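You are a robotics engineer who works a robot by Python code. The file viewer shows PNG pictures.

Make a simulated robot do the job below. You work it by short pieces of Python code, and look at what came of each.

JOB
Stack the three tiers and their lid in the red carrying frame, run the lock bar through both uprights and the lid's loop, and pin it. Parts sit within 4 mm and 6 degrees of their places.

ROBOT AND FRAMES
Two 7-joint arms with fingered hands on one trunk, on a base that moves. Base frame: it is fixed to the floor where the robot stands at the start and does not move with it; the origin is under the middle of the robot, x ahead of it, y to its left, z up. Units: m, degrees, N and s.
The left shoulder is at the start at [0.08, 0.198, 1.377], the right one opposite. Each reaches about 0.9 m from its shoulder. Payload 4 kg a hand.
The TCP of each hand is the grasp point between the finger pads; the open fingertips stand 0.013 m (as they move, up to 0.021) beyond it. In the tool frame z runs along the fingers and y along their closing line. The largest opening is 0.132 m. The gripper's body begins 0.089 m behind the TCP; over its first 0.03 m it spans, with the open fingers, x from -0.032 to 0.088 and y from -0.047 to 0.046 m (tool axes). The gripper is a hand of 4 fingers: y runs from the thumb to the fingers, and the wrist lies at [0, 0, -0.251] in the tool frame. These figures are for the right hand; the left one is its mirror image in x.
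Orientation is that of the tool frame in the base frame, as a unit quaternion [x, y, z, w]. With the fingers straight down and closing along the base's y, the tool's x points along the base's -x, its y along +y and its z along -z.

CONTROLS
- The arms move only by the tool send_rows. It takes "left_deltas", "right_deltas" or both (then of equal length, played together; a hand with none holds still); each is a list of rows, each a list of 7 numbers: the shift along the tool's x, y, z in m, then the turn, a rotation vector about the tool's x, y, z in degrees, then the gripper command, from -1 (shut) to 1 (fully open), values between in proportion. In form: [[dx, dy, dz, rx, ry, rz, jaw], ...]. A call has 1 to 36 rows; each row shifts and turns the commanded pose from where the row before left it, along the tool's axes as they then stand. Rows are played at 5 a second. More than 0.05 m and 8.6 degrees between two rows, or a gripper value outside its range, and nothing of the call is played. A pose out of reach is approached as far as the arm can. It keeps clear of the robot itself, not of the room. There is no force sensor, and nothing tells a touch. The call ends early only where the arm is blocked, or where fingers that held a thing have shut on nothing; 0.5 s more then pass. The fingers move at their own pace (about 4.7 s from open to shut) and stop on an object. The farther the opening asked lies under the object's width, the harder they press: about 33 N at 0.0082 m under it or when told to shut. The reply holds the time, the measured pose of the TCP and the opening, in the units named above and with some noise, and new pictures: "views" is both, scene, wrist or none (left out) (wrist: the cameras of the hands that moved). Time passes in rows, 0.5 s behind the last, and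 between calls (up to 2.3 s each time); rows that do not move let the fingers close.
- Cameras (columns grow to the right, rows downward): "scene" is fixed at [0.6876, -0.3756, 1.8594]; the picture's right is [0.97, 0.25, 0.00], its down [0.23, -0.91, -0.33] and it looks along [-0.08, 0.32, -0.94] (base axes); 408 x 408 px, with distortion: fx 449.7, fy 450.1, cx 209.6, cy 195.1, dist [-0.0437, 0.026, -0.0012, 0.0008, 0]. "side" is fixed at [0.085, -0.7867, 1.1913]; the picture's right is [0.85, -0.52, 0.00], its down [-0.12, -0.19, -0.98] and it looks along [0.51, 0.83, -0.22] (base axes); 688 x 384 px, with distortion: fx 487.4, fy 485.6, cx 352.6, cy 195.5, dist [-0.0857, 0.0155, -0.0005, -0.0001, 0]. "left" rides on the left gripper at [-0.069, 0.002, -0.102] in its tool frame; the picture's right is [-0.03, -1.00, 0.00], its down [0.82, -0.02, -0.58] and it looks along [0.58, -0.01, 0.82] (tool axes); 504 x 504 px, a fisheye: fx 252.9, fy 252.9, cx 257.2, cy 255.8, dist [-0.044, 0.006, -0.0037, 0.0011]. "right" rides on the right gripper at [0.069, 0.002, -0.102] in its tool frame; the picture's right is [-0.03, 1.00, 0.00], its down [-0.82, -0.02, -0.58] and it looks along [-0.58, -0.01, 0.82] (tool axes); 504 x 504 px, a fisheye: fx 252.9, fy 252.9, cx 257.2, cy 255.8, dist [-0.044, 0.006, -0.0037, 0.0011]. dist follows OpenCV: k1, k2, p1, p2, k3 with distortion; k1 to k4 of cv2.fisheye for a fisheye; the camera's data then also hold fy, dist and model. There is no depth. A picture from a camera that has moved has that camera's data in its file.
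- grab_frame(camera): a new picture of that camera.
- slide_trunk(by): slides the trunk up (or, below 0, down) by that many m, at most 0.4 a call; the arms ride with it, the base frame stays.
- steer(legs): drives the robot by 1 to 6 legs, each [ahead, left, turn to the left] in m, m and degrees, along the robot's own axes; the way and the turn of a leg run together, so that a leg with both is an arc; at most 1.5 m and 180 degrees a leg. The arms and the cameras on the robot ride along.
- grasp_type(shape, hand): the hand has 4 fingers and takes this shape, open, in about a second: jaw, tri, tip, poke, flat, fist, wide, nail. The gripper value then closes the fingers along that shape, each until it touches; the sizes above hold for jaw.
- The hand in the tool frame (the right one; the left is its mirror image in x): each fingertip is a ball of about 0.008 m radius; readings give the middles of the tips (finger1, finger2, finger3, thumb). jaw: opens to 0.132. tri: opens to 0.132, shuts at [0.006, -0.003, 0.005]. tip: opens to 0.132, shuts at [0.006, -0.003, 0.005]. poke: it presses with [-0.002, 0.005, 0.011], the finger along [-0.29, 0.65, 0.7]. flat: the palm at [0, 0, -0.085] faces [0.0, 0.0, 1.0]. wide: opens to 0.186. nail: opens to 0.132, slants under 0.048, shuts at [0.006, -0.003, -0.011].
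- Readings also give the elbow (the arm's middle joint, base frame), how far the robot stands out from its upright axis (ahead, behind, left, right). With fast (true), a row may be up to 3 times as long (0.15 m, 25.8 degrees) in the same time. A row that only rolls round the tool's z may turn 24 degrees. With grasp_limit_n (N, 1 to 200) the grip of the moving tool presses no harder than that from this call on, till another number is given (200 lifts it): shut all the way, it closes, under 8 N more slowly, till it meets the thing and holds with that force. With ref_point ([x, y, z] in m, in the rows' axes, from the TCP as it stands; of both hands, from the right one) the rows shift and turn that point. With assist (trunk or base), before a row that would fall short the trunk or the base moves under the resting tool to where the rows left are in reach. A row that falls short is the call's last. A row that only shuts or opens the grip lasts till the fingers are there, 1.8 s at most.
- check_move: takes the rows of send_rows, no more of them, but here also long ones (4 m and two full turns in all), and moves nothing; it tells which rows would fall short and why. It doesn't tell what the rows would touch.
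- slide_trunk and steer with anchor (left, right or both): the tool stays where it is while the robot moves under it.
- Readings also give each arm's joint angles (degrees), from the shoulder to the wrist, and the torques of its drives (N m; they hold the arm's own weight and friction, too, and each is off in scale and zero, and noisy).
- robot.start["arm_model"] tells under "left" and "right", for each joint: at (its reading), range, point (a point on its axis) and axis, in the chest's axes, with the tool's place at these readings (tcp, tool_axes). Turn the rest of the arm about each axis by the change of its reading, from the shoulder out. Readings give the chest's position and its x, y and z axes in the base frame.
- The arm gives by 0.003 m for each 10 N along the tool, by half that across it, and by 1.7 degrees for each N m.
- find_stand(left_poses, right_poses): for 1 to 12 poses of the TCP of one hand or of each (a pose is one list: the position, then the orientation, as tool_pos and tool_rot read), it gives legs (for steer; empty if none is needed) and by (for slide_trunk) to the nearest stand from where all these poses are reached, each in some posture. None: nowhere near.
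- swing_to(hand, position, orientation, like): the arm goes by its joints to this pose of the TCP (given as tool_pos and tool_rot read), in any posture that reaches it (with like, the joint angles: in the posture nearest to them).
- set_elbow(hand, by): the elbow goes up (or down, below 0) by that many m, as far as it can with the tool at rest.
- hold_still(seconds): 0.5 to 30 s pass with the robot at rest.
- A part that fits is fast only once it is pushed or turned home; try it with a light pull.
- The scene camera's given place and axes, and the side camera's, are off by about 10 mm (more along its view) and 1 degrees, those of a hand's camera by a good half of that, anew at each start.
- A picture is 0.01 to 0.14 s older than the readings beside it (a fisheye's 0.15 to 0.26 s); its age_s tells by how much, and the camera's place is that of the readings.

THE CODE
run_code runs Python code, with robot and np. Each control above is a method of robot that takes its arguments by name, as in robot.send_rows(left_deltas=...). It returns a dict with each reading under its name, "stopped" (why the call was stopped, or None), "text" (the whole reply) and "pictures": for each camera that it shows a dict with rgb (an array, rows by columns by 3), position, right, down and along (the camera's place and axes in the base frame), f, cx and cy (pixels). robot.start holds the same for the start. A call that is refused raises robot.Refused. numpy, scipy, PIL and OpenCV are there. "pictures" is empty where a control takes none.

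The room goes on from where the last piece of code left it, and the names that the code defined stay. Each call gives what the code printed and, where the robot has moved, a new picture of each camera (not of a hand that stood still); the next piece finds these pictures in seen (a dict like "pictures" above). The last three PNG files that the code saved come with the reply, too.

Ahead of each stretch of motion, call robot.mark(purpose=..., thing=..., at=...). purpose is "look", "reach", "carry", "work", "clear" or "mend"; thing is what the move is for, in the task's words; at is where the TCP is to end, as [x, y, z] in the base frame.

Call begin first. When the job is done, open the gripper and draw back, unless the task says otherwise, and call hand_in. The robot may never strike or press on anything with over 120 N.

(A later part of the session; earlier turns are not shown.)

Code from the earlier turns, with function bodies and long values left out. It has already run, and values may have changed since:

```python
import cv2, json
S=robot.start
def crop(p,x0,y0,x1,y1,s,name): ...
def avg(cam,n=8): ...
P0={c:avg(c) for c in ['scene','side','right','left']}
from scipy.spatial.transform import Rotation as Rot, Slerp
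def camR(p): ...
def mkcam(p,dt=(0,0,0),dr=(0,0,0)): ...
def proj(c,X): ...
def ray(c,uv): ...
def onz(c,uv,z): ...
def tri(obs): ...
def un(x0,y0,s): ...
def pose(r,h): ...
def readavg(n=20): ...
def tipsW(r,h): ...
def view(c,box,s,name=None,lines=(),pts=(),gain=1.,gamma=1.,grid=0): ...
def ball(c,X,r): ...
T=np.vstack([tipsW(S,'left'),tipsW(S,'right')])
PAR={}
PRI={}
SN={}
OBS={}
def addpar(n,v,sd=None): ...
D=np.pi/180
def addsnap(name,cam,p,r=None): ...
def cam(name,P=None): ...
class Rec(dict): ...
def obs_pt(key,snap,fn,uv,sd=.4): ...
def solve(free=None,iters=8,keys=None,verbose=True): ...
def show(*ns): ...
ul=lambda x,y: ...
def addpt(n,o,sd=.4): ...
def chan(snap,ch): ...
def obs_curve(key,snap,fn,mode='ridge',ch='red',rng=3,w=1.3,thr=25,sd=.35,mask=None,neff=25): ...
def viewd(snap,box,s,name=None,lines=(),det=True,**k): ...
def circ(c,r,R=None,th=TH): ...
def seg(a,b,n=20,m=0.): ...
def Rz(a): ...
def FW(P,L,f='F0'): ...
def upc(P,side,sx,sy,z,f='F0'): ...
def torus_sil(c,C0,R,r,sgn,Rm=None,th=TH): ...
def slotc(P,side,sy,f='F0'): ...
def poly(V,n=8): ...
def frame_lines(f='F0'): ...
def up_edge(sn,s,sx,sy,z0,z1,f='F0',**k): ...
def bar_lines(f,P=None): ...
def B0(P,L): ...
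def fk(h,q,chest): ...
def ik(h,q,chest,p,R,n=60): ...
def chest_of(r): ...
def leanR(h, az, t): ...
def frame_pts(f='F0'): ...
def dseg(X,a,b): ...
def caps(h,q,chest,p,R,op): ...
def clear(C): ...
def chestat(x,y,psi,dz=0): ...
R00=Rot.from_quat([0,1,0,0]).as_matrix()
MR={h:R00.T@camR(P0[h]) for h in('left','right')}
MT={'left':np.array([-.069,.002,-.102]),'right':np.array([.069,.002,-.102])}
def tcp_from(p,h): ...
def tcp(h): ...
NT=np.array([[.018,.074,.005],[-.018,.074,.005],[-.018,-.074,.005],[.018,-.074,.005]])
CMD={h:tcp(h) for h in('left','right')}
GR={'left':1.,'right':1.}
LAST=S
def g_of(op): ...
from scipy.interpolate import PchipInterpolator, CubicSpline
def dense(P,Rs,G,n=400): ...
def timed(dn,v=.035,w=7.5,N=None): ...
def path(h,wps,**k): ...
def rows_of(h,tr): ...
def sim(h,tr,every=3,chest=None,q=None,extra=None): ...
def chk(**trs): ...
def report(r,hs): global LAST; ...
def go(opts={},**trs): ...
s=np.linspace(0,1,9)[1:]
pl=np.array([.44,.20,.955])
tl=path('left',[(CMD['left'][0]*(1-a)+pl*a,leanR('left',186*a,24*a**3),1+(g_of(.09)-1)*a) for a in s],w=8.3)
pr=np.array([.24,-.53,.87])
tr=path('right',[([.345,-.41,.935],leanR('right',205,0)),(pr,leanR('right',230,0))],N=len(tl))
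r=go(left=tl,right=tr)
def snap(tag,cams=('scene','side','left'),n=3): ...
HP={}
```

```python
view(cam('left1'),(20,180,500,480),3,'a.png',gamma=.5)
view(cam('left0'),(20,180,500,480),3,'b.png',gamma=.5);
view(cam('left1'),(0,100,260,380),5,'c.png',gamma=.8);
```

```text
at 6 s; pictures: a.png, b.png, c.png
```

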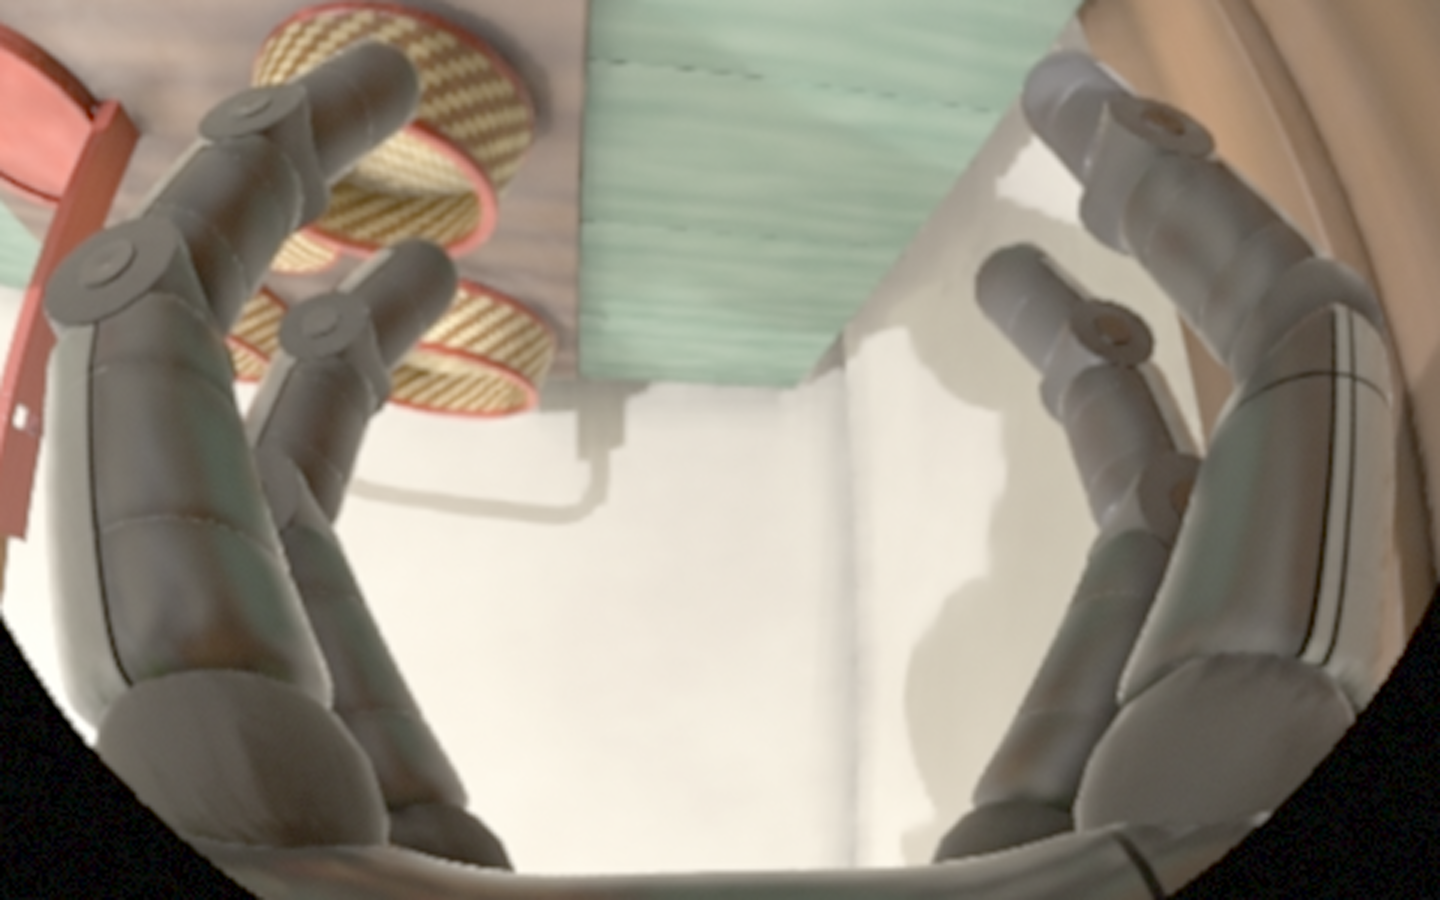

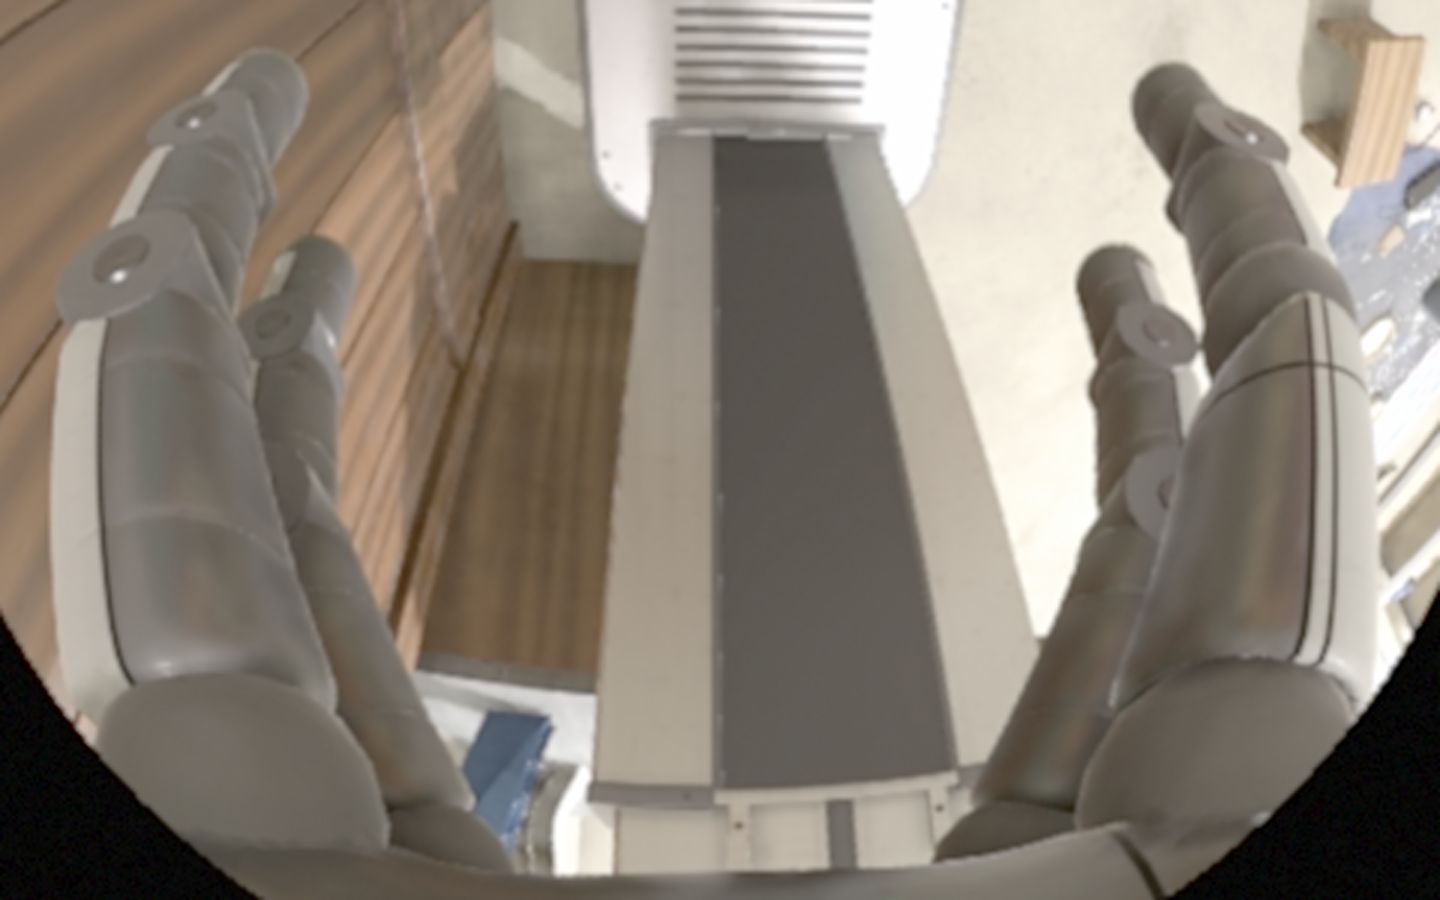

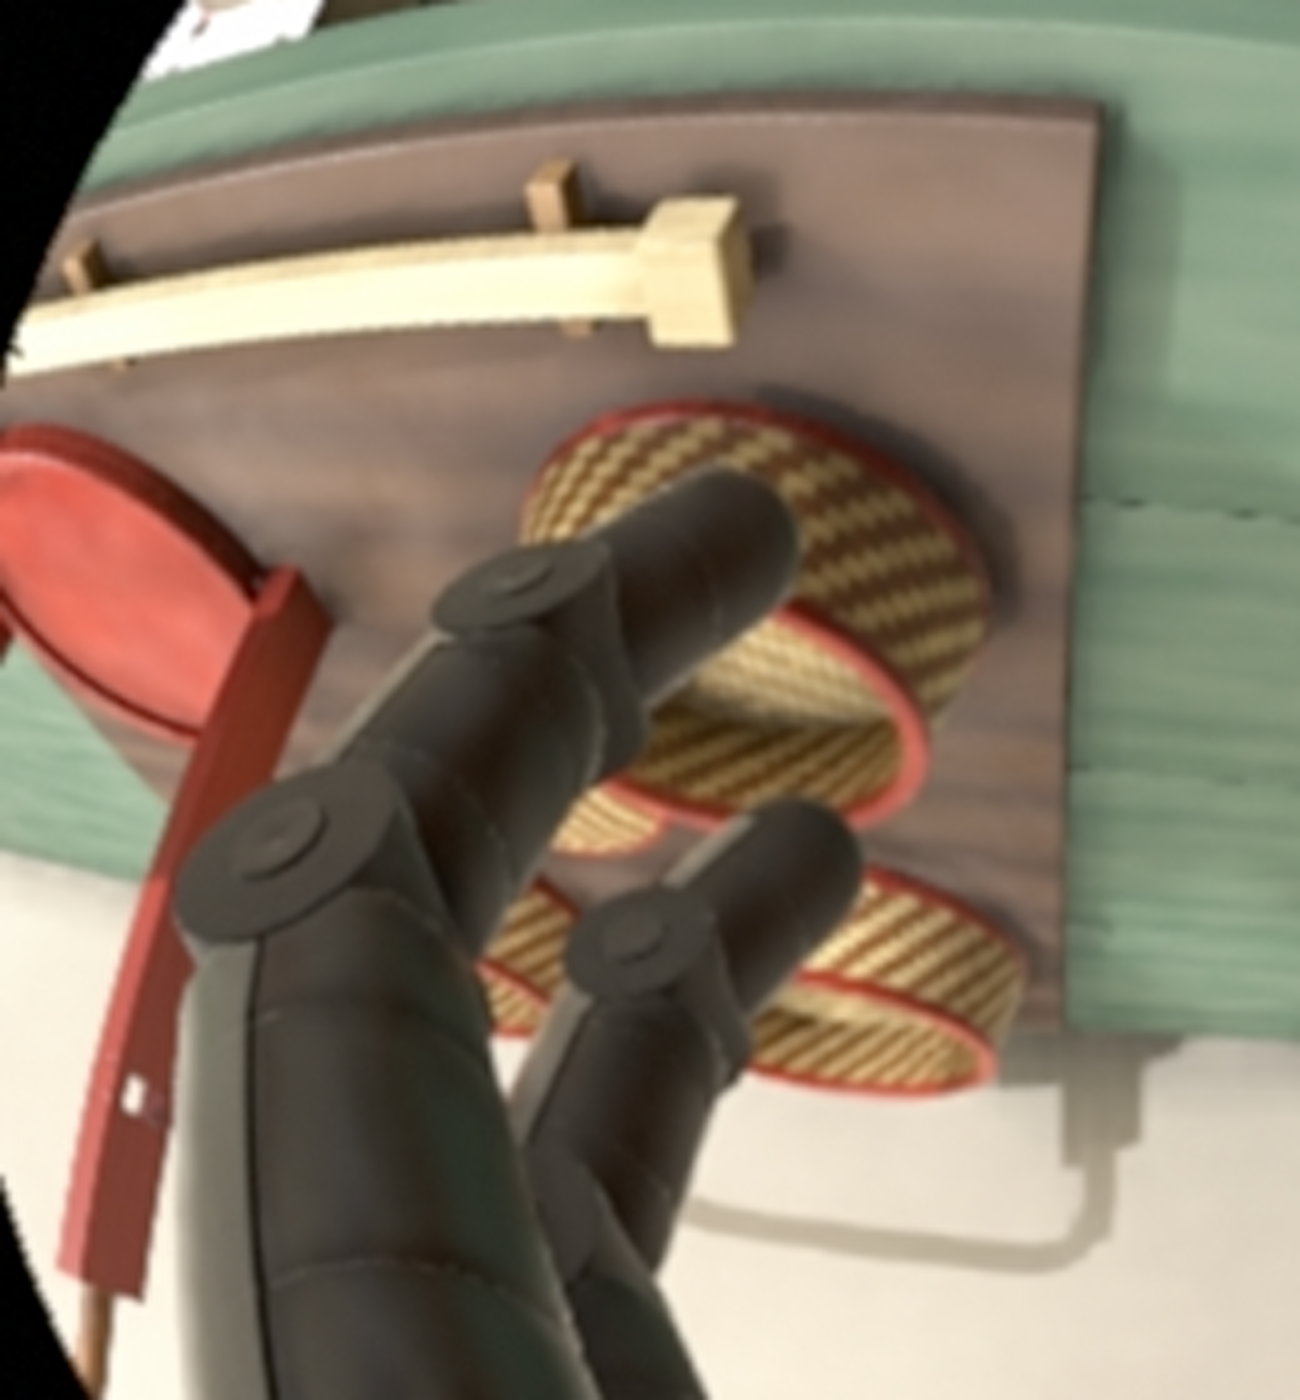

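```python
def toolcam(h,rgb=None):
    p=dict(P0[h]);e=PAR['cam_'+h];i=PAR['int_'+h]
    return dict(R=MR[h]@cv2.Rodrigues(e[3:].copy())[0],t=MT[h]+MR[h]@e[:3],f=p['f']*(1+i[0]),fy=p['fy']*(1+i[0]),cx=p['cx']+i[1],cy=p['cy']+i[2],dist=p['dist'],model=p['model'],rgb=rgb)
def onx(c,uv,x): v=ray(c,uv);return c['t']+v*(x-c['t'][0])/v[0]
c=toolcam('left');u=un(20,180,3)
for nm,L in {'open':[((262,93),-.018),((196,115),-.028),((122,259),-.029),((318,274),.018),((272,322),.008),((1174,104),-.018),((1241,129),-.028),((1115,283),.018),((1158,331),.008),((235,770),-.029)],
'087':[((375,84),-.018),((250,108),-.028),((110,262),-.029),((418,279),.018),((320,322),.008),((1066,96),-.018),((1163,122),-.028),((1015,282),.018),((1111,330),.008)]}.items():
    print(nm);[print('  ',onx(c,u(*q),x)) for q,x in L]
```

```text
open
   [-0.018   0.0753  0.0073]
   [-0.028   0.0672 -0.0199]
   [-0.029   0.0556 -0.0505]
   [0.018  0.0736 0.0052]
   [ 0.008   0.0683 -0.0187]
   [-0.018  -0.0757  0.0079]
   [-0.028  -0.0668 -0.0199]
   [ 0.018  -0.074   0.0047]
   [ 0.008  -0.0675 -0.019 ]
   [-0.029   0.0242 -0.0881]
087
   [-0.018   0.0534  0.0077]
   [-0.028   0.0583 -0.0191]
   [-0.029   0.0571 -0.051 ]
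   [0.018  0.0525 0.0048]
   [ 0.008   0.0595 -0.0179]
   [-0.018  -0.0531  0.0069]
   [-0.028  -0.0526 -0.0202]
   [ 0.018  -0.0526  0.0055]
   [ 0.008  -0.0586 -0.0182]
at 6 s; pictures: none, as the robot has not moved
```

```python
addsnap('right1','right',avg('right',3),LAST)
sq=lambda a,z:poly([[a,a,z],[a,-a,z],[-a,-a,z],[-a,a,z],[a,a,z]],20)
shelf=lambda z,x:seg([x+.047*.35,.35,z],[x-.047*.9,-.9,z],40)
Ls=[circ([0,0,.03],.275),sq(.275,.03),sq(.23,.03),shelf(.078,.45),shelf(.4235,.459)]
view(cam('scene1'),(0,130,180,310),5,'a.png',Ls[:3],gamma=.7)
view(cam('right1'),(100,80,504,400),3,'b.png',Ls,gamma=.7);
```

```text
at 6 s; pictures: a.png, b.png
```

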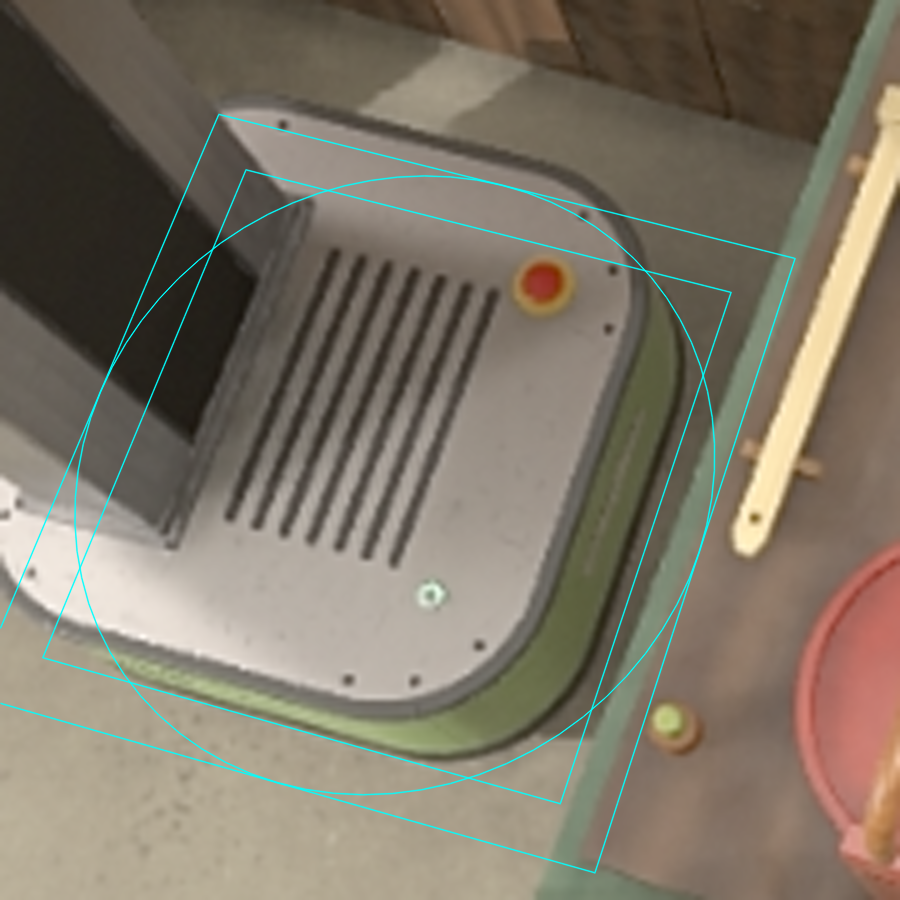

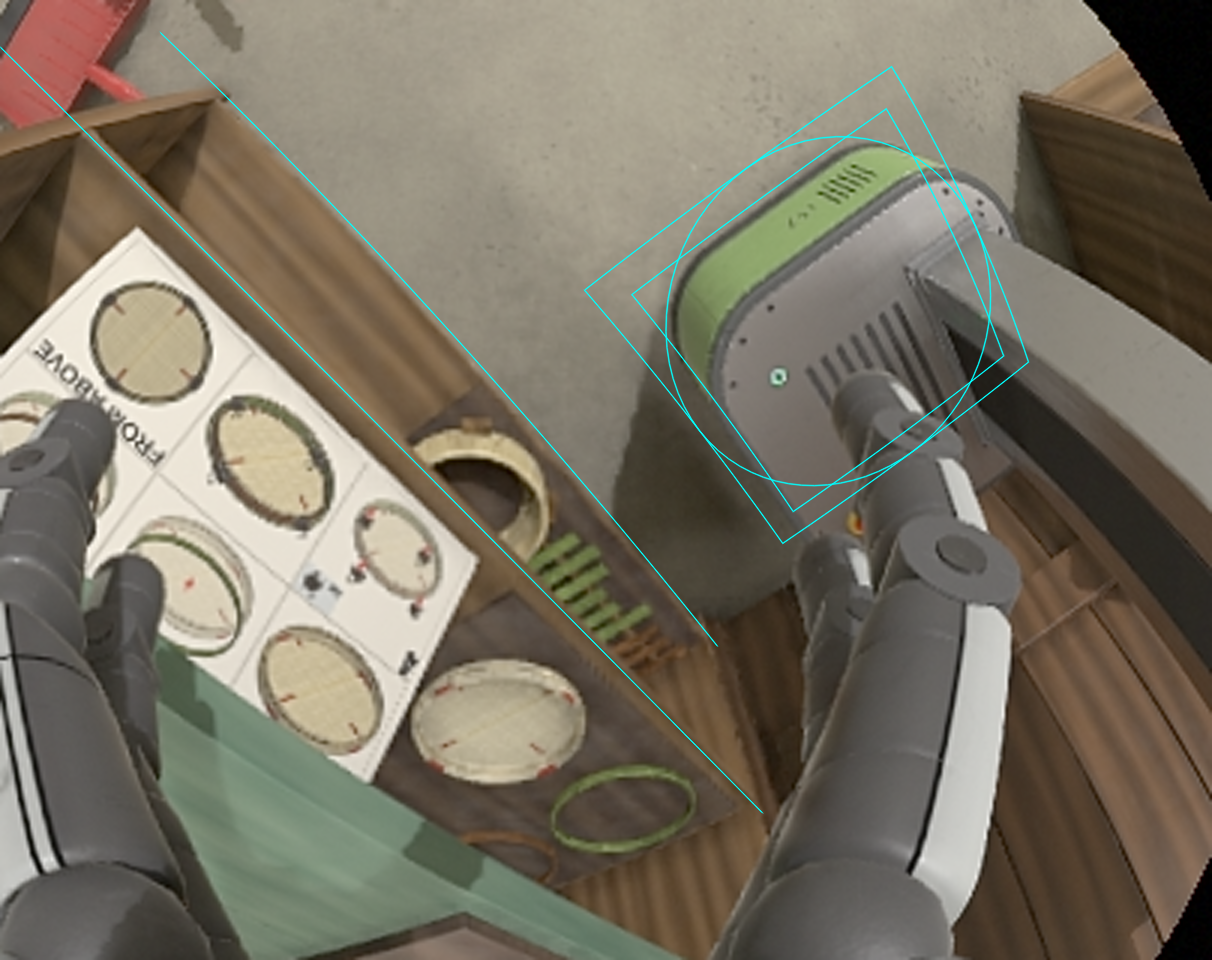

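```python
robot.mark(purpose='reach',thing='large tier',at=[.613,.071,.955])
r=robot.steer(legs=[[.134,.019,-16]]);print(r['text'])
for h in CMD: CMD[h]=tcp(h)
report(r,['left']);print(CMD['left'])
snap(2)
```

```text
time_s: 8.2
left_tool_pos: [0.6136, 0.0705, 0.9537]
left_tool_rot: [0.975, -0.086, 0.205, 0.017]
left_opening: 0.087
left_shape: jaw
left_fingertips: [[-0.0183, 0.0527, 0.0059], [0.0184, 0.0534, 0.0051], [0.0181, -0.0523, 0.0052], [-0.0177, -0.0531, 0.0048]]
left_joint angles: [-1.6, -28.1, 33.7, 114.2, 137.0, 118.2, 56.8]
left_joint torques: [-0.02, 3.64, 7.69, 6.5, -0.1, -0.32, 0.03]
left_elbow: [0.2406, 0.179, 1.0644]
right_tool_pos: [0.2198, -0.5758, 0.8706]
right_tool_rot: [-0.293, 0.956, 0.001, -0.001]
right_opening: 0.1319
right_shape: jaw
right_fingertips: [[0.0181, 0.0729, 0.0046], [-0.0175, 0.0739, 0.0051], [-0.0181, -0.0743, 0.0052], [0.0175, -0.0741, 0.0051]]
right_joint angles: [64.6, -26.9, 67.4, 56.2, 139.6, 119.3, -65.3]
right_joint torques: [0.35, 6.58, 11.27, 5.76, -0.06, -0.07, -0.05]
right_elbow: [0.165, -0.2721, 1.1238]
trunk travel left (down, up): [-0.787, 0.053]
robot x, y, heading: [0.1337, 0.0025, -15.8]
stands out: [0.476, 0.275, 0.275, 0.608]
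chest position: [0.1398, -0.0026, 1.3782]
chest axes: [[0.9611, -0.2762, -0.0027], [0.2762, 0.9611, 0.0008], [0.0024, -0.0015, 1.0]]
t 8.2 stopped None chest [0.1398, -0.0026, 1.3782]
left tcp [0.615  0.0722 0.955 ] err mm [0. 0. 0.] deg [0. 0. 0.] read [0.6136, 0.0705, 0.9537] open 0.087 
 q [-1.6, -28.1, 33.7, 114.2, 137.0, 118.2, 56.8] tau [-0.02, 3.64, 7.69, 6.5, -0.1, -0.32, 0.03] 
 tips [[-0.0183, 0.0527, 0.0059], [0.0184, 0.0534, 0.0051], [0.0181, -0.0523, 0.0052], [-0.0177, -0.0531, 0.0048]]
(array([0.615 , 0.0722, 0.955 ]), array([[ 0.9004, -0.1765,  0.3976],
       [-0.1617, -0.9843, -0.0708],
       [ 0.4039, -0.0006, -0.9148]]))
at 8 s; pictures: scene, right, left, side
```

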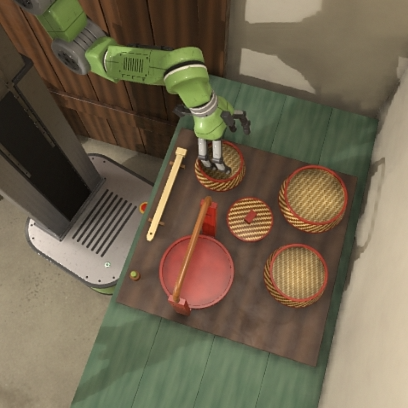

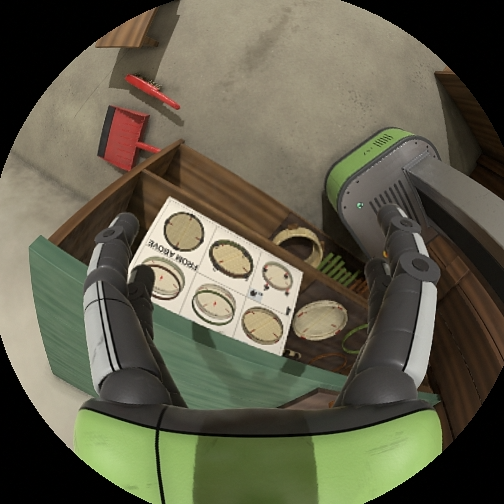

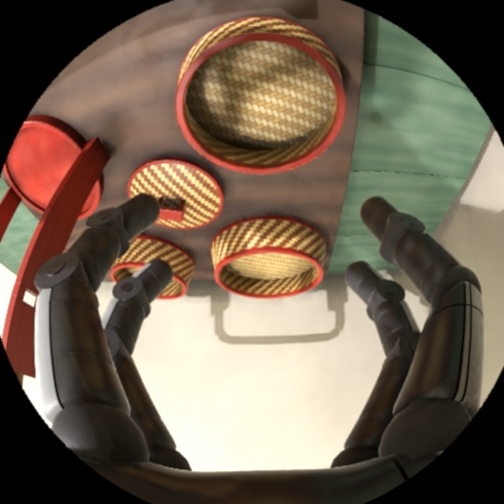

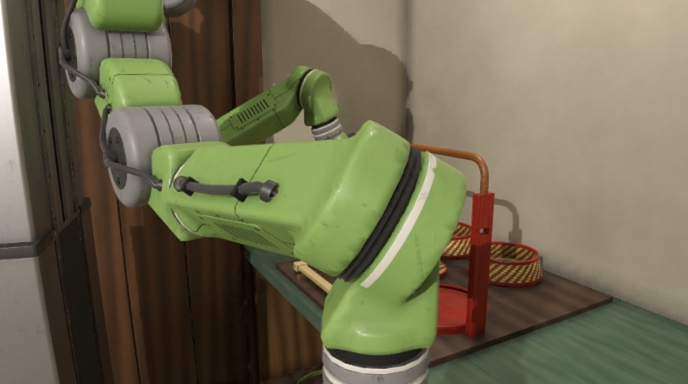

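```python
def finger_mask(sn,thr=75):
    im=np.asarray(SN[sn]['p']['rgb'],float);mx=im.max(2);mn=im.min(2)
    m=((mx-mn<28)&(mx<thr)).astype(np.uint8);m=cv2.morphologyEx(m,cv2.MORPH_OPEN,np.ones((7,7)));m=cv2.dilate(m,np.ones((9,9)))
    return lambda X,q,c:m[np.clip(q[:,1].round().astype(int),0,m.shape[0]-1),np.clip(q[:,0].round().astype(int),0,m.shape[1]-1)]==0
def rim_edges(key,sn,cf,rn,Rf=None,rng=4,rbn='rbt',**k):
    m=finger_mask(sn);o=[]
    for sg,mode in((1,'up'),(-1,'down')):
        o.append(obs_curve(f'{key}{sg}_{sn}',sn,lambda P,c,sg=sg:torus_sil(c,cf(P),P[rn][0],P[rbn][0],sg,None if Rf is None else Rf(P)),mode=mode,rng=rng,thr=20,mask=m,sd=.45,neff=15,**k))
    return o
addpar('rbt',.003)
for sn in['left1','left2']: PRI['n_'+sn]=(np.zeros(6),np.array([.001]*3+[.15*D]*3))
for it in range(3):
    rg=5-1.4*it
    for sn in['left1','left2']:
        m=finger_mask(sn)
        rim_edges('rimS',sn,lambda P:P['S0'],'rS',rng=rg)
        for n in'ML': obs_curve(f'rim{n}_{sn}',sn,lambda P,c,n=n:circ(P[n+'0'],P['r'+n][0]),rng=rg,thr=20,mask=m)
        up_edge(sn,1,1,1,.82,1.03,rng=rg,thr=15,mask=m,sd=.5);up_edge(sn,1,-1,-1,.87,1.03,rng=rg,thr=15,mask=m,sd=.5)
        obs_curve('tray_'+sn,sn,lambda P,c:torus_sil(c,FW(P,[0,0,P['trayd'][1]]),P['trayd'][0],P['rb'][0],1,th=np.linspace(-140*D,20*D,50)),mode='up',rng=rg,thr=15,mask=m,sd=.5,neff=10)
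    obs_curve('lid_left2','left2',lambda P,c:torus_sil(c,P['lid0'],P['rlid'][0],.003,1),mode='up',rng=rg,thr=15,mask=m,sd=.5)
    solve()
show('F0','zb','L0','M0','S0','lid0','rlid','rS','rM','rL','rbt','cam_left','int_left','n_left0','n_left1','n_left2')
Ls=[circ(PAR[n+'0'],PAR['r'+n][0]) for n in ['lid','S','M','L']]+frame_lines()
viewd('left2',(0,0,380,380),4,'a.png',Ls);view(cam('left2'),(110,0,370,310),5,'b.png');
```

```text
iters 5 rms 0.58 worst [('up111_left2', 4.4), ('up111_left1', 2.4), ('tip0_left0', 1.8), ('p_board_fr_side0', 1.6), ('lid_right0', 1.6), ('upRtop2', 1.5), ('p_board_nl_scene0', 1.4), ('p_board_nl_side0', 1.4)]
iters 2 rms 0.5566666666666666 worst [('tip0_left0', 1.9), ('up111_left1', 1.9), ('up111_left2', 1.8), ('p_board_fr_side0', 1.5), ('lid_right0', 1.5), ('tip7_scene0', 1.4), ('p_board_nl_scene0', 1.4), ('upRtop2', 1.4)]
iters 1 rms 0.5408333333333333 worst [('tip0_left0', 2.0), ('p_board_fr_side0', 1.5), ('lid_right0', 1.5), ('tip7_scene0', 1.4), ('p_board_nl_scene0', 1.4), ('upRtop2', 1.4), ('p_board_nr_side0', 1.3), ('p_board_nl_side0', 1.3)]
F0 [ 0.6053 -0.1959 -0.0495] +- [0.0006 0.0005 0.002 ]
zb [0.811] +- [0.0006]
L0 [0.8373 0.049  0.8585] +- [0.0011 0.0008 0.0006]
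M0 [ 0.8332 -0.1463  0.8589] +- [0.001  0.0007 0.0006]
S0 [0.5933 0.0758 0.859 ] +- [0.0007 0.0006 0.0006]
lid0 [ 0.6984 -0.04    0.8204] +- [0.0008 0.0006 0.0006]
rlid [0.0551] +- [0.0001]
rS [0.0533] +- [0.0001]
rM [0.063] +- [0.0002]
rL [0.0733] +- [0.0002]
rbt [0.0026] +- [0.0001]
cam_left [-0.0005 -0.0024  0.0127 -0.0057 -0.0064  0.0103] +- [0.0006 0.0005 0.0007 0.0023 0.0028 0.0018]
int_left [-0.0042 -0.1792 -0.1858] +- [0.0016 0.4611 0.4537]
n_left0 [ 0.0001  0.0008  0.     -0.0006 -0.0003  0.0006] +- [0.0005 0.0004 0.0005 0.0015 0.0016 0.0015]
n_left1 [-0.0007 -0.0017  0.001   0.001   0.0009 -0.0001] +- [0.0007 0.0006 0.0008 0.0017 0.0019 0.0017]
n_left2 [ 0.0003 -0.0017 -0.0011  0.0001 -0.0006 -0.0007] +- [0.0006 0.0006 0.0006 0.0017 0.0018 0.0017]
at 8 s; pictures: a.png, b.png
```

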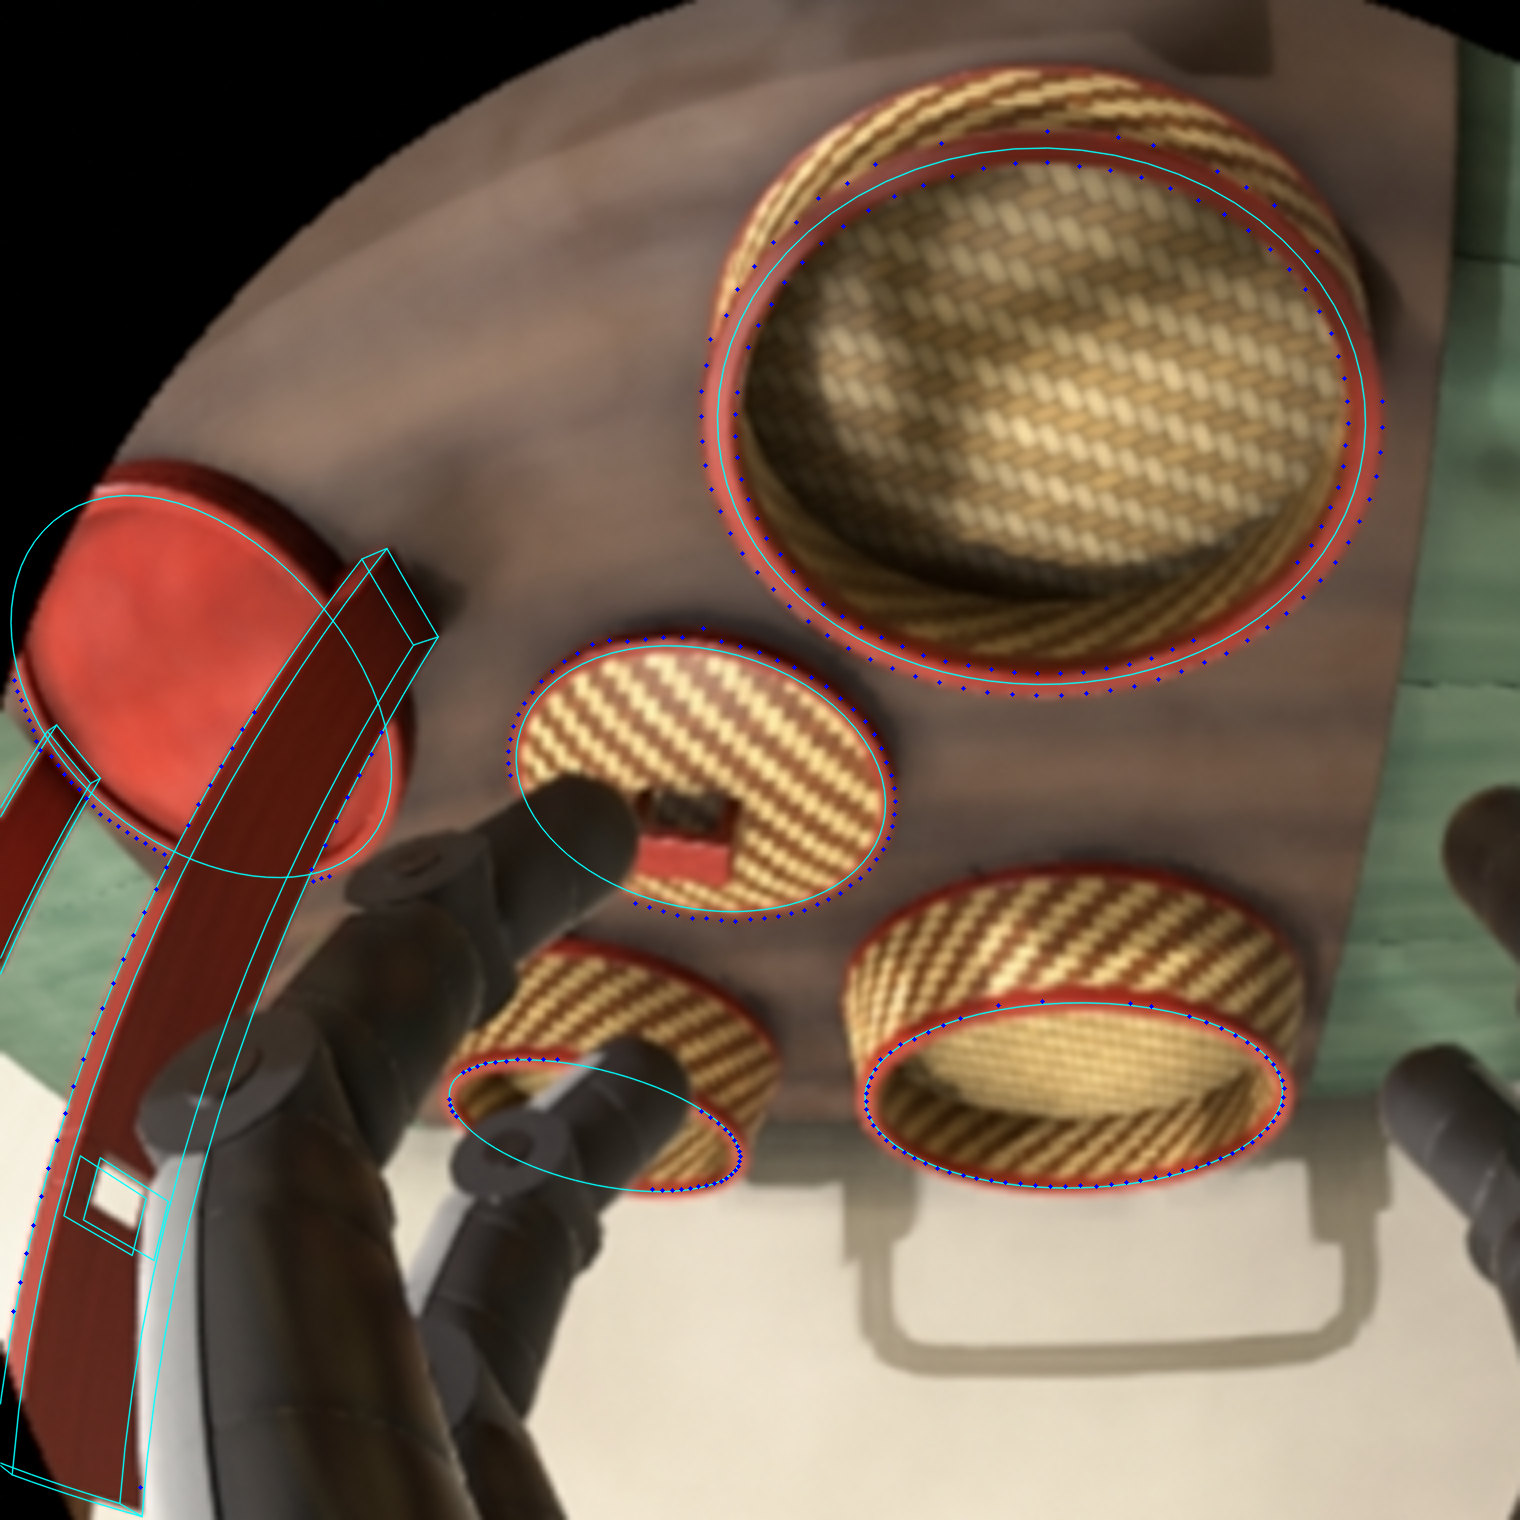

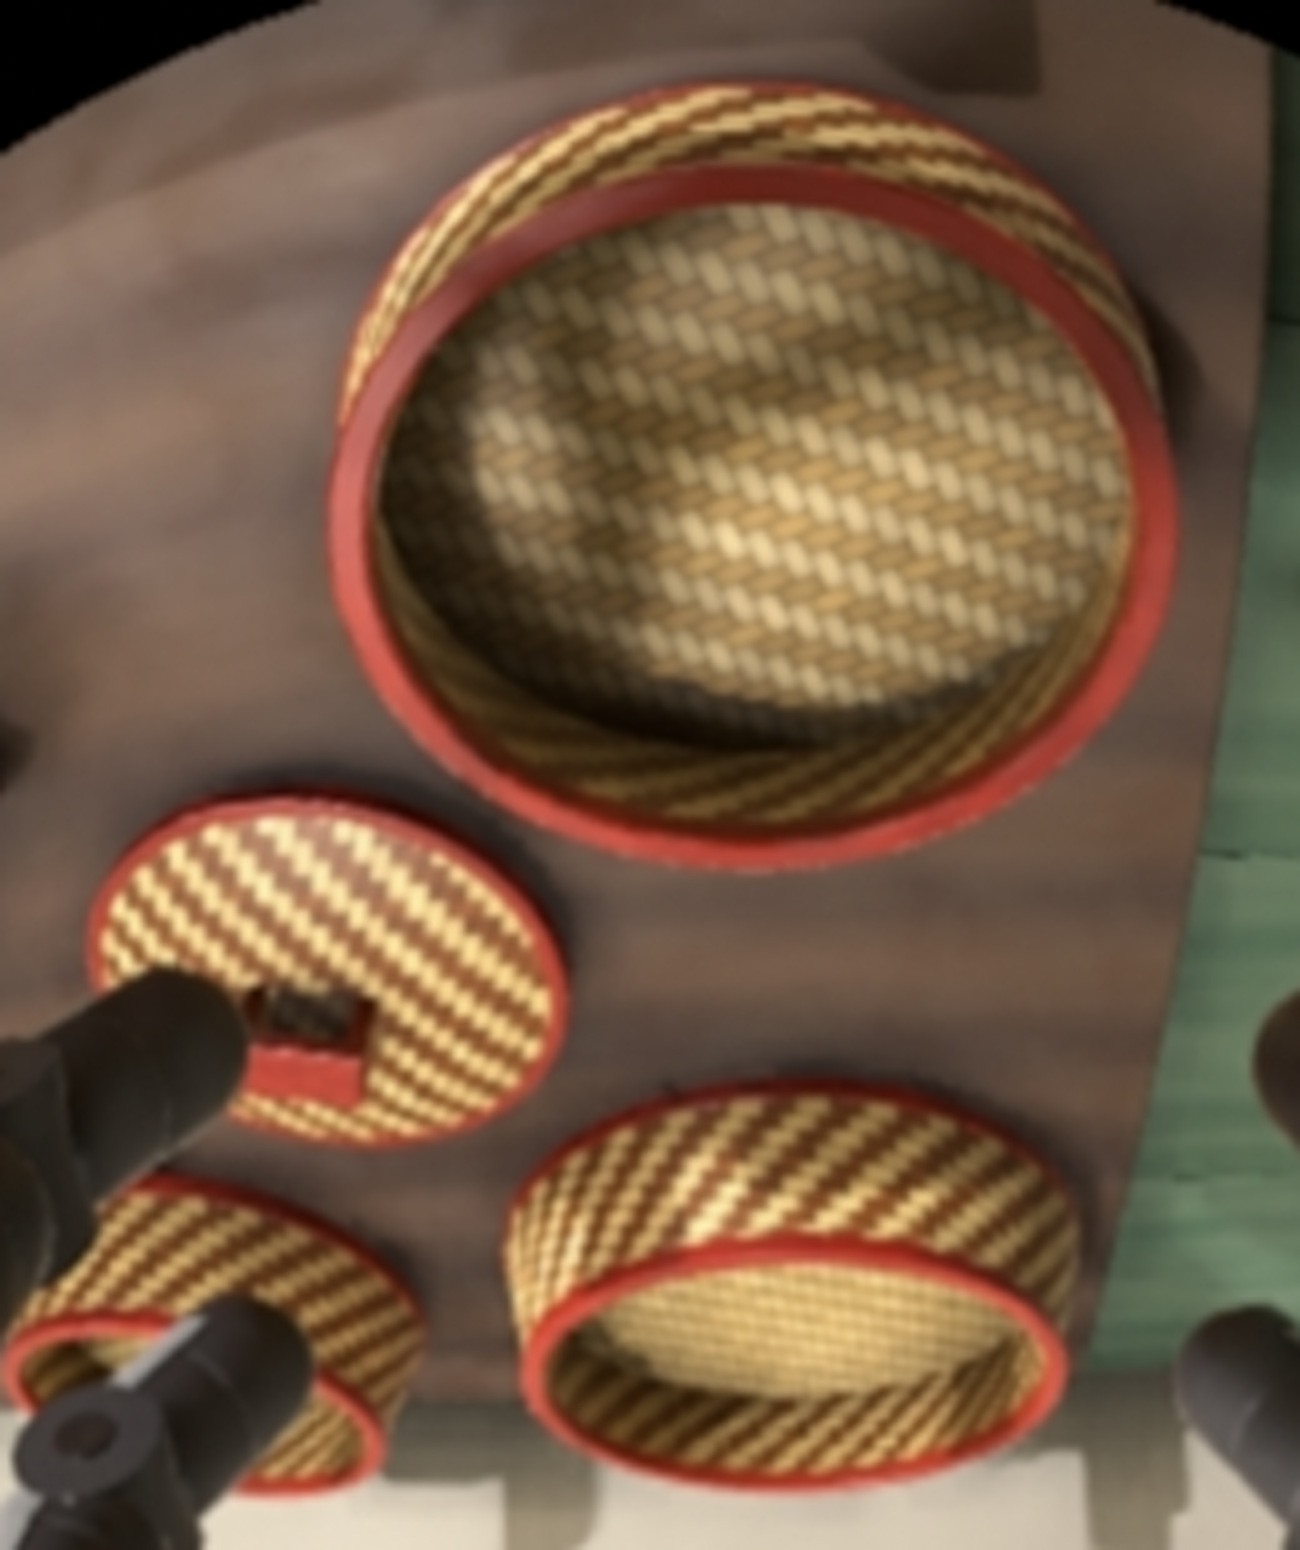

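```python
FP=frame_pts();Fc=PAR['F0']
RL=leanR('left',175,22);pL=PAR['L0']+.010*RL[:,2];print(pL)
tl=path('left',[(pL+[-.012,0,.05],RL,g_of(.066))]);q=sim('left',tl);chk(left=tl)
ch=chest_of(LAST);ch2=(ch[0]+[0,0,-.15],ch[1])
pF=np.r_[Fc[:2],.871]+.010*RL[:,2]
for d in[(0,0,0),(0,0,.015),(-.012,0,.04)]:
    q,e=ik('left',[-32,-12,53,69,127,112,93],ch2,pF+d,RL,100)
    Cc=caps('left',q,ch2,pF+d,RL,.095);print(np.round(q),e,[(n,round((dseg(FP[:,:3],a,b)-FP[:,3]).min()-r,3)) for n,a,b,r in Cc[3:9]])
```

```text
[0.8411 0.0487 0.8492]
0 [0.625 0.071 0.952] [ -1 -26  33 112 138 118  57] 0.0 fing 0.1 ymax 0.262 elb z 1.07 
3 [0.707 0.062 0.931] [  1 -10  29  96 141 112  60] 0.0 fing 0.105 ymax 0.249 elb z 1.07 
6 [0.798 0.052 0.907] [  2   9  22  76 145 102  66] 0.0 wr 0.132 ymax 0.241 elb z 1.09 
8 [0.829 0.049 0.899] [  3  17  18  68 147  97  68] 0.0 fa 0.132 ymax 0.241 elb z 1.1 
every row is in reach
left fingertips at the last pose, as now bent (base frame): [[0.807, -0.004, 0.889], [0.84, -0.007, 0.903], [0.85, 0.099, 0.903], [0.816, 0.102, 0.889]]
[-39.  -5.  60.  62. 118. 127.  90.] 1.5474690999675534e-05 [('fa', np.float64(0.038)), ('wr', np.float64(0.024)), ('neck', np.float64(0.031)), ('body', np.float64(0.043)), ('cam', np.float64(0.084)), ('fing', np.float64(0.029))]
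[-39.  -5.  62.  62. 116. 129.  88.] 0.0001492796193707047 [('fa', np.float64(0.041)), ('wr', np.float64(0.027)), ('neck', np.float64(0.025)), ('body', np.float64(0.043)), ('cam', np.float64(0.084)), ('fing', np.float64(0.029))]
[-41.  -7.  67.  61. 112. 135.  84.] 1.3558067966413296e-05 [('fa', np.float64(0.06)), ('wr', np.float64(0.046)), ('neck', np.float64(0.027)), ('body', np.float64(0.047)), ('cam', np.float64(0.09)), ('fing', np.float64(0.03))]
at 8 s; pictures: scene, side
```

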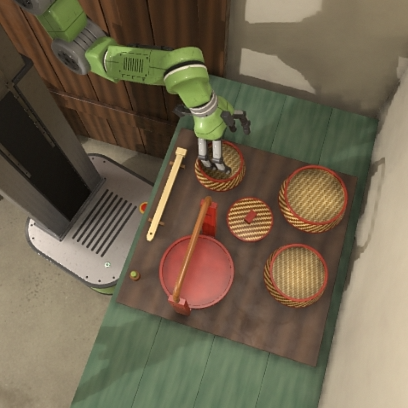

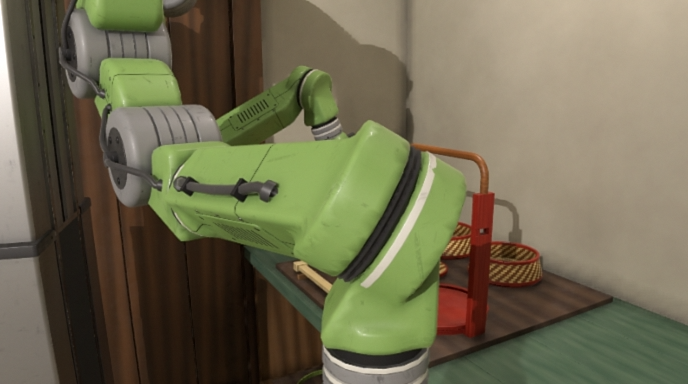

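```python
robot.mark(purpose='reach',thing='large tier',at=pL.tolist())
r=go(left=tl)
r=robot.slide_trunk(by=-.16,anchor='left');CMD['right']=tcp('right');report(r,['left']);print(r['left_elbow'],r['stands out'])
snap(3)
```

```text
t 10.4 stopped None chest [0.1384, -0.0018, 1.3779]
left tcp [0.8276 0.0487 0.8985] err mm [-1.4 -0.1 -0.8] deg [0.03 0.12 0.07] read [0.8262, 0.0491, 0.9002] open 0.0654 
 q [2.7, 16.1, 18.3, 69.1, 147.0, 98.1, 68.3] tau [-0.1, 13.67, 10.86, 6.99, -0.14, -0.51, 0.11] 
 tips [[-0.0178, 0.0409, 0.0047], [0.0175, 0.0407, 0.0045], [0.0181, -0.0407, 0.0049], [-0.018, -0.0413, 0.0043]]
t 15.3 stopped None chest [0.1377, -0.0015, 1.2304]
left tcp [0.8281 0.0488 0.8985] err mm [-1.   0.1 -0.8] deg [ 0.19 -0.07  0.04] read [0.8263, 0.0486, 0.8999] open 0.0655 
 q [2.6, 19.8, 28.5, 77.0, 130.0, 129.6, 50.3] tau [-0.07, 14.95, 10.93, 6.43, -0.11, -0.35, 0.02] 
 tips [[-0.0178, 0.0409, 0.0047], [0.0175, 0.0407, 0.0045], [0.0181, -0.0407, 0.0049], [-0.018, -0.0413, 0.0043]]
[0.47, 0.1191, 0.988] [0.689, 0.275, 0.307, 0.609]
at 15 s; pictures: scene, right, left, side
```

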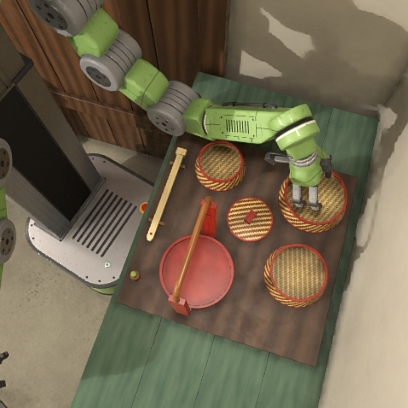

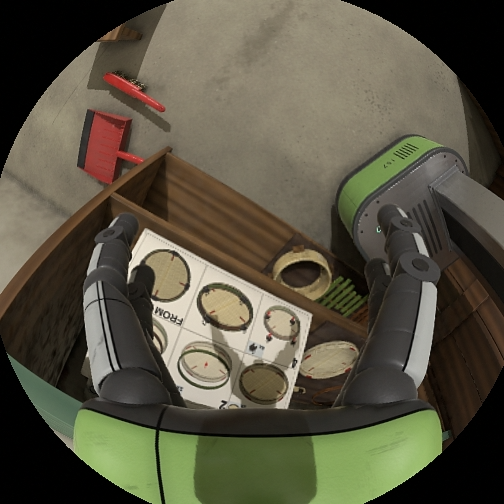

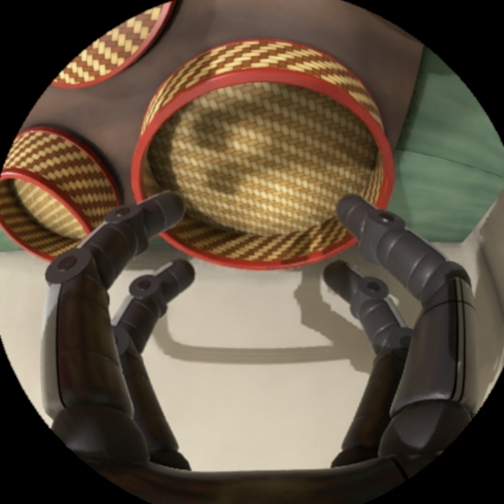

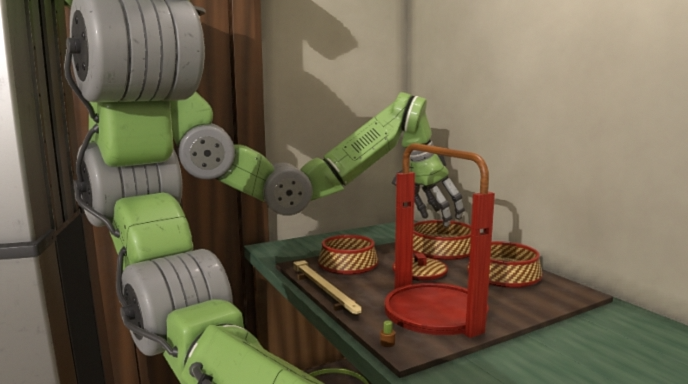

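```python
def loosen(sn): PRI['n_'+sn]=(np.zeros(6),np.array([.001]*3+[.15*D]*3))
def handpose(sn,P=None):
    P=PAR if P is None else P
    s=SN[sn];h=s['cam'];e=P['n_'+sn];Rc=s['R']@cv2.Rodrigues(e[3:].copy())[0];R=Rc@MR[h].T
    return s['p']['position']+s['R']@e[:3]-R@MT[h],R
def TW(P,sn,L): p,R=handpose(sn,P);return p+np.array(L)@R.T
addpar('rtip',.008,.0003)
def tip_arc(P,c,sn,X,d,span=75):
    Xw=TW(P,sn,X);dw=TW(P,sn,np.array(X)+d)-Xw;v=Xw-c['t'];L=np.linalg.norm(v);v/=L;a=dw-v*(dw@v);a/=np.linalg.norm(a);b=np.cross(v,a)
    t=np.linspace(-span*D,span*D,16)[:,None];r=P['rtip'][0];return Xw+r*L/np.sqrt(L*L-r*r)*(a*np.cos(t)+b*np.sin(t))
def tips_obs(sn,y,slant,rng=4):
    for i,(sx,sy) in enumerate([(-1,1),(1,1),(1,-1),(-1,-1)]):
        X=np.array([sx*.018,sy*y,.005]);d=np.array([0,-sy*np.sin(slant*D),np.cos(slant*D)])
        obs_curve(f'tipe{i}_{sn}',sn,lambda P,c,X=X,d=d:tip_arc(P,c,sn,X,d),mode='edge',ch='gray',rng=rng,thr=22,sd=.5,neff=4)
loosen('left3');sn='left3';m=finger_mask(sn)
for i in range(4): OBS.pop(f'tip{i}_left0',None);OBS.pop(f'tip{i+4}_right0',None)
for it in range(3):
    rg=5-1.4*it
    rim_edges('rimL',sn,lambda P:P['L0'],'rL',rng=rg)
    obs_curve(f'rimM_{sn}',sn,lambda P,c:circ(P['M0'],P['rM'][0]),rng=rg,thr=20,mask=m,w=2.5)
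    tips_obs('left0',.074,-14,rg);tips_obs('right0',.074,-14,rg);tips_obs('left1',.0528,12,rg);tips_obs('left2',.0528,12,rg);tips_obs('left3',.041,22,rg)
    solve()
show('F0','zb','L0','M0','S0','lid0','rL','rbt','rtip','cam_left','cam_right','int_left','n_left0','n_left1','n_left2','n_left3')
print(handpose('left3')[0],CMD['left'][0])
Ls=[circ(PAR[n+'0'],PAR['r'+n][0]) for n in ['lid','M','L']]
viewd('left3',(0,0,504,380),3,'a.png',Ls,gamma=.7);
```

```text
iters 5 rms 0.6428571428571429 worst [('tipe1_left0', 4.9), ('tipe0_left3', 3.9), ('rimL-1_left3', 1.8), ('p_board_nl_scene0', 1.7), ('tipe3_left3', 1.6), ('p_board_fr_side0', 1.5), ('lid_right0', 1.5), ('tipe1_right0', 1.5)]
iters 3 rms 0.5887218045112783 worst [('rimL-1_left3', 1.8), ('tipe0_left3', 1.8), ('p_board_nl_scene0', 1.7), ('tipe3_left3', 1.6), ('p_board_fr_side0', 1.5), ('upRtop2', 1.5), ('lid_right0', 1.5), ('tipe1_left1', 1.4)]
iters 3 rms 0.5654135338345864 worst [('tipe0_left3', 2.3), ('p_board_nl_scene0', 1.7), ('rimL-1_left3', 1.6), ('p_board_fr_side0', 1.5), ('lid_right0', 1.5), ('tipe3_left3', 1.5), ('upRtop2', 1.4), ('tip7_scene0', 1.3)]
F0 [ 0.6061 -0.1959 -0.0506] +- [0.0004 0.0004 0.0019]
zb [0.8107] +- [0.0005]
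L0 [0.8387 0.0494 0.8584] +- [0.0008 0.0006 0.0005]
M0 [ 0.8345 -0.1465  0.8587] +- [0.0008 0.0006 0.0005]
S0 [0.5944 0.0764 0.8587] +- [0.0005 0.0005 0.0005]
lid0 [ 0.6995 -0.0397  0.8202] +- [0.0006 0.0005 0.0005]
rL [0.0735] +- [0.0002]
rbt [0.0028] +- [0.]
rtip [0.0081] +- [0.0001]
cam_left [-0.     -0.0015  0.0146 -0.0067 -0.008   0.0111] +- [0.0002 0.0002 0.0003 0.0021 0.0024 0.0008]
cam_right [ 0.001  -0.0015 -0.0081  0.     -0.0137  0.0103] +- [0.0004 0.0003 0.0005 0.0026 0.0029 0.0012]
int_left [-0.0072 -0.322  -0.0461] +- [0.0014 0.454  0.4229]
n_left0 [ 0.     -0.0003 -0.0007  0.0006 -0.0008  0.0002] +- [0.0005 0.0005 0.0004 0.0014 0.0015 0.0015]
n_left1 [-0.0008 -0.002   0.001   0.0015  0.0022 -0.0004] +- [0.0007 0.0005 0.0007 0.0015 0.0017 0.0013]
n_left2 [ 0.0004 -0.002  -0.0016  0.0006  0.0003 -0.0009] +- [0.0005 0.0005 0.0005 0.0015 0.0016 0.0011]
n_left3 [-0.0005 -0.0001 -0.0001 -0.0033 -0.0024  0.0007] +- [0.0006 0.0005 0.0006 0.0018 0.0019 0.0013]
[0.8281 0.048  0.8988] [0.8291 0.0487 0.8992]
at 15 s; pictures: a.png
```

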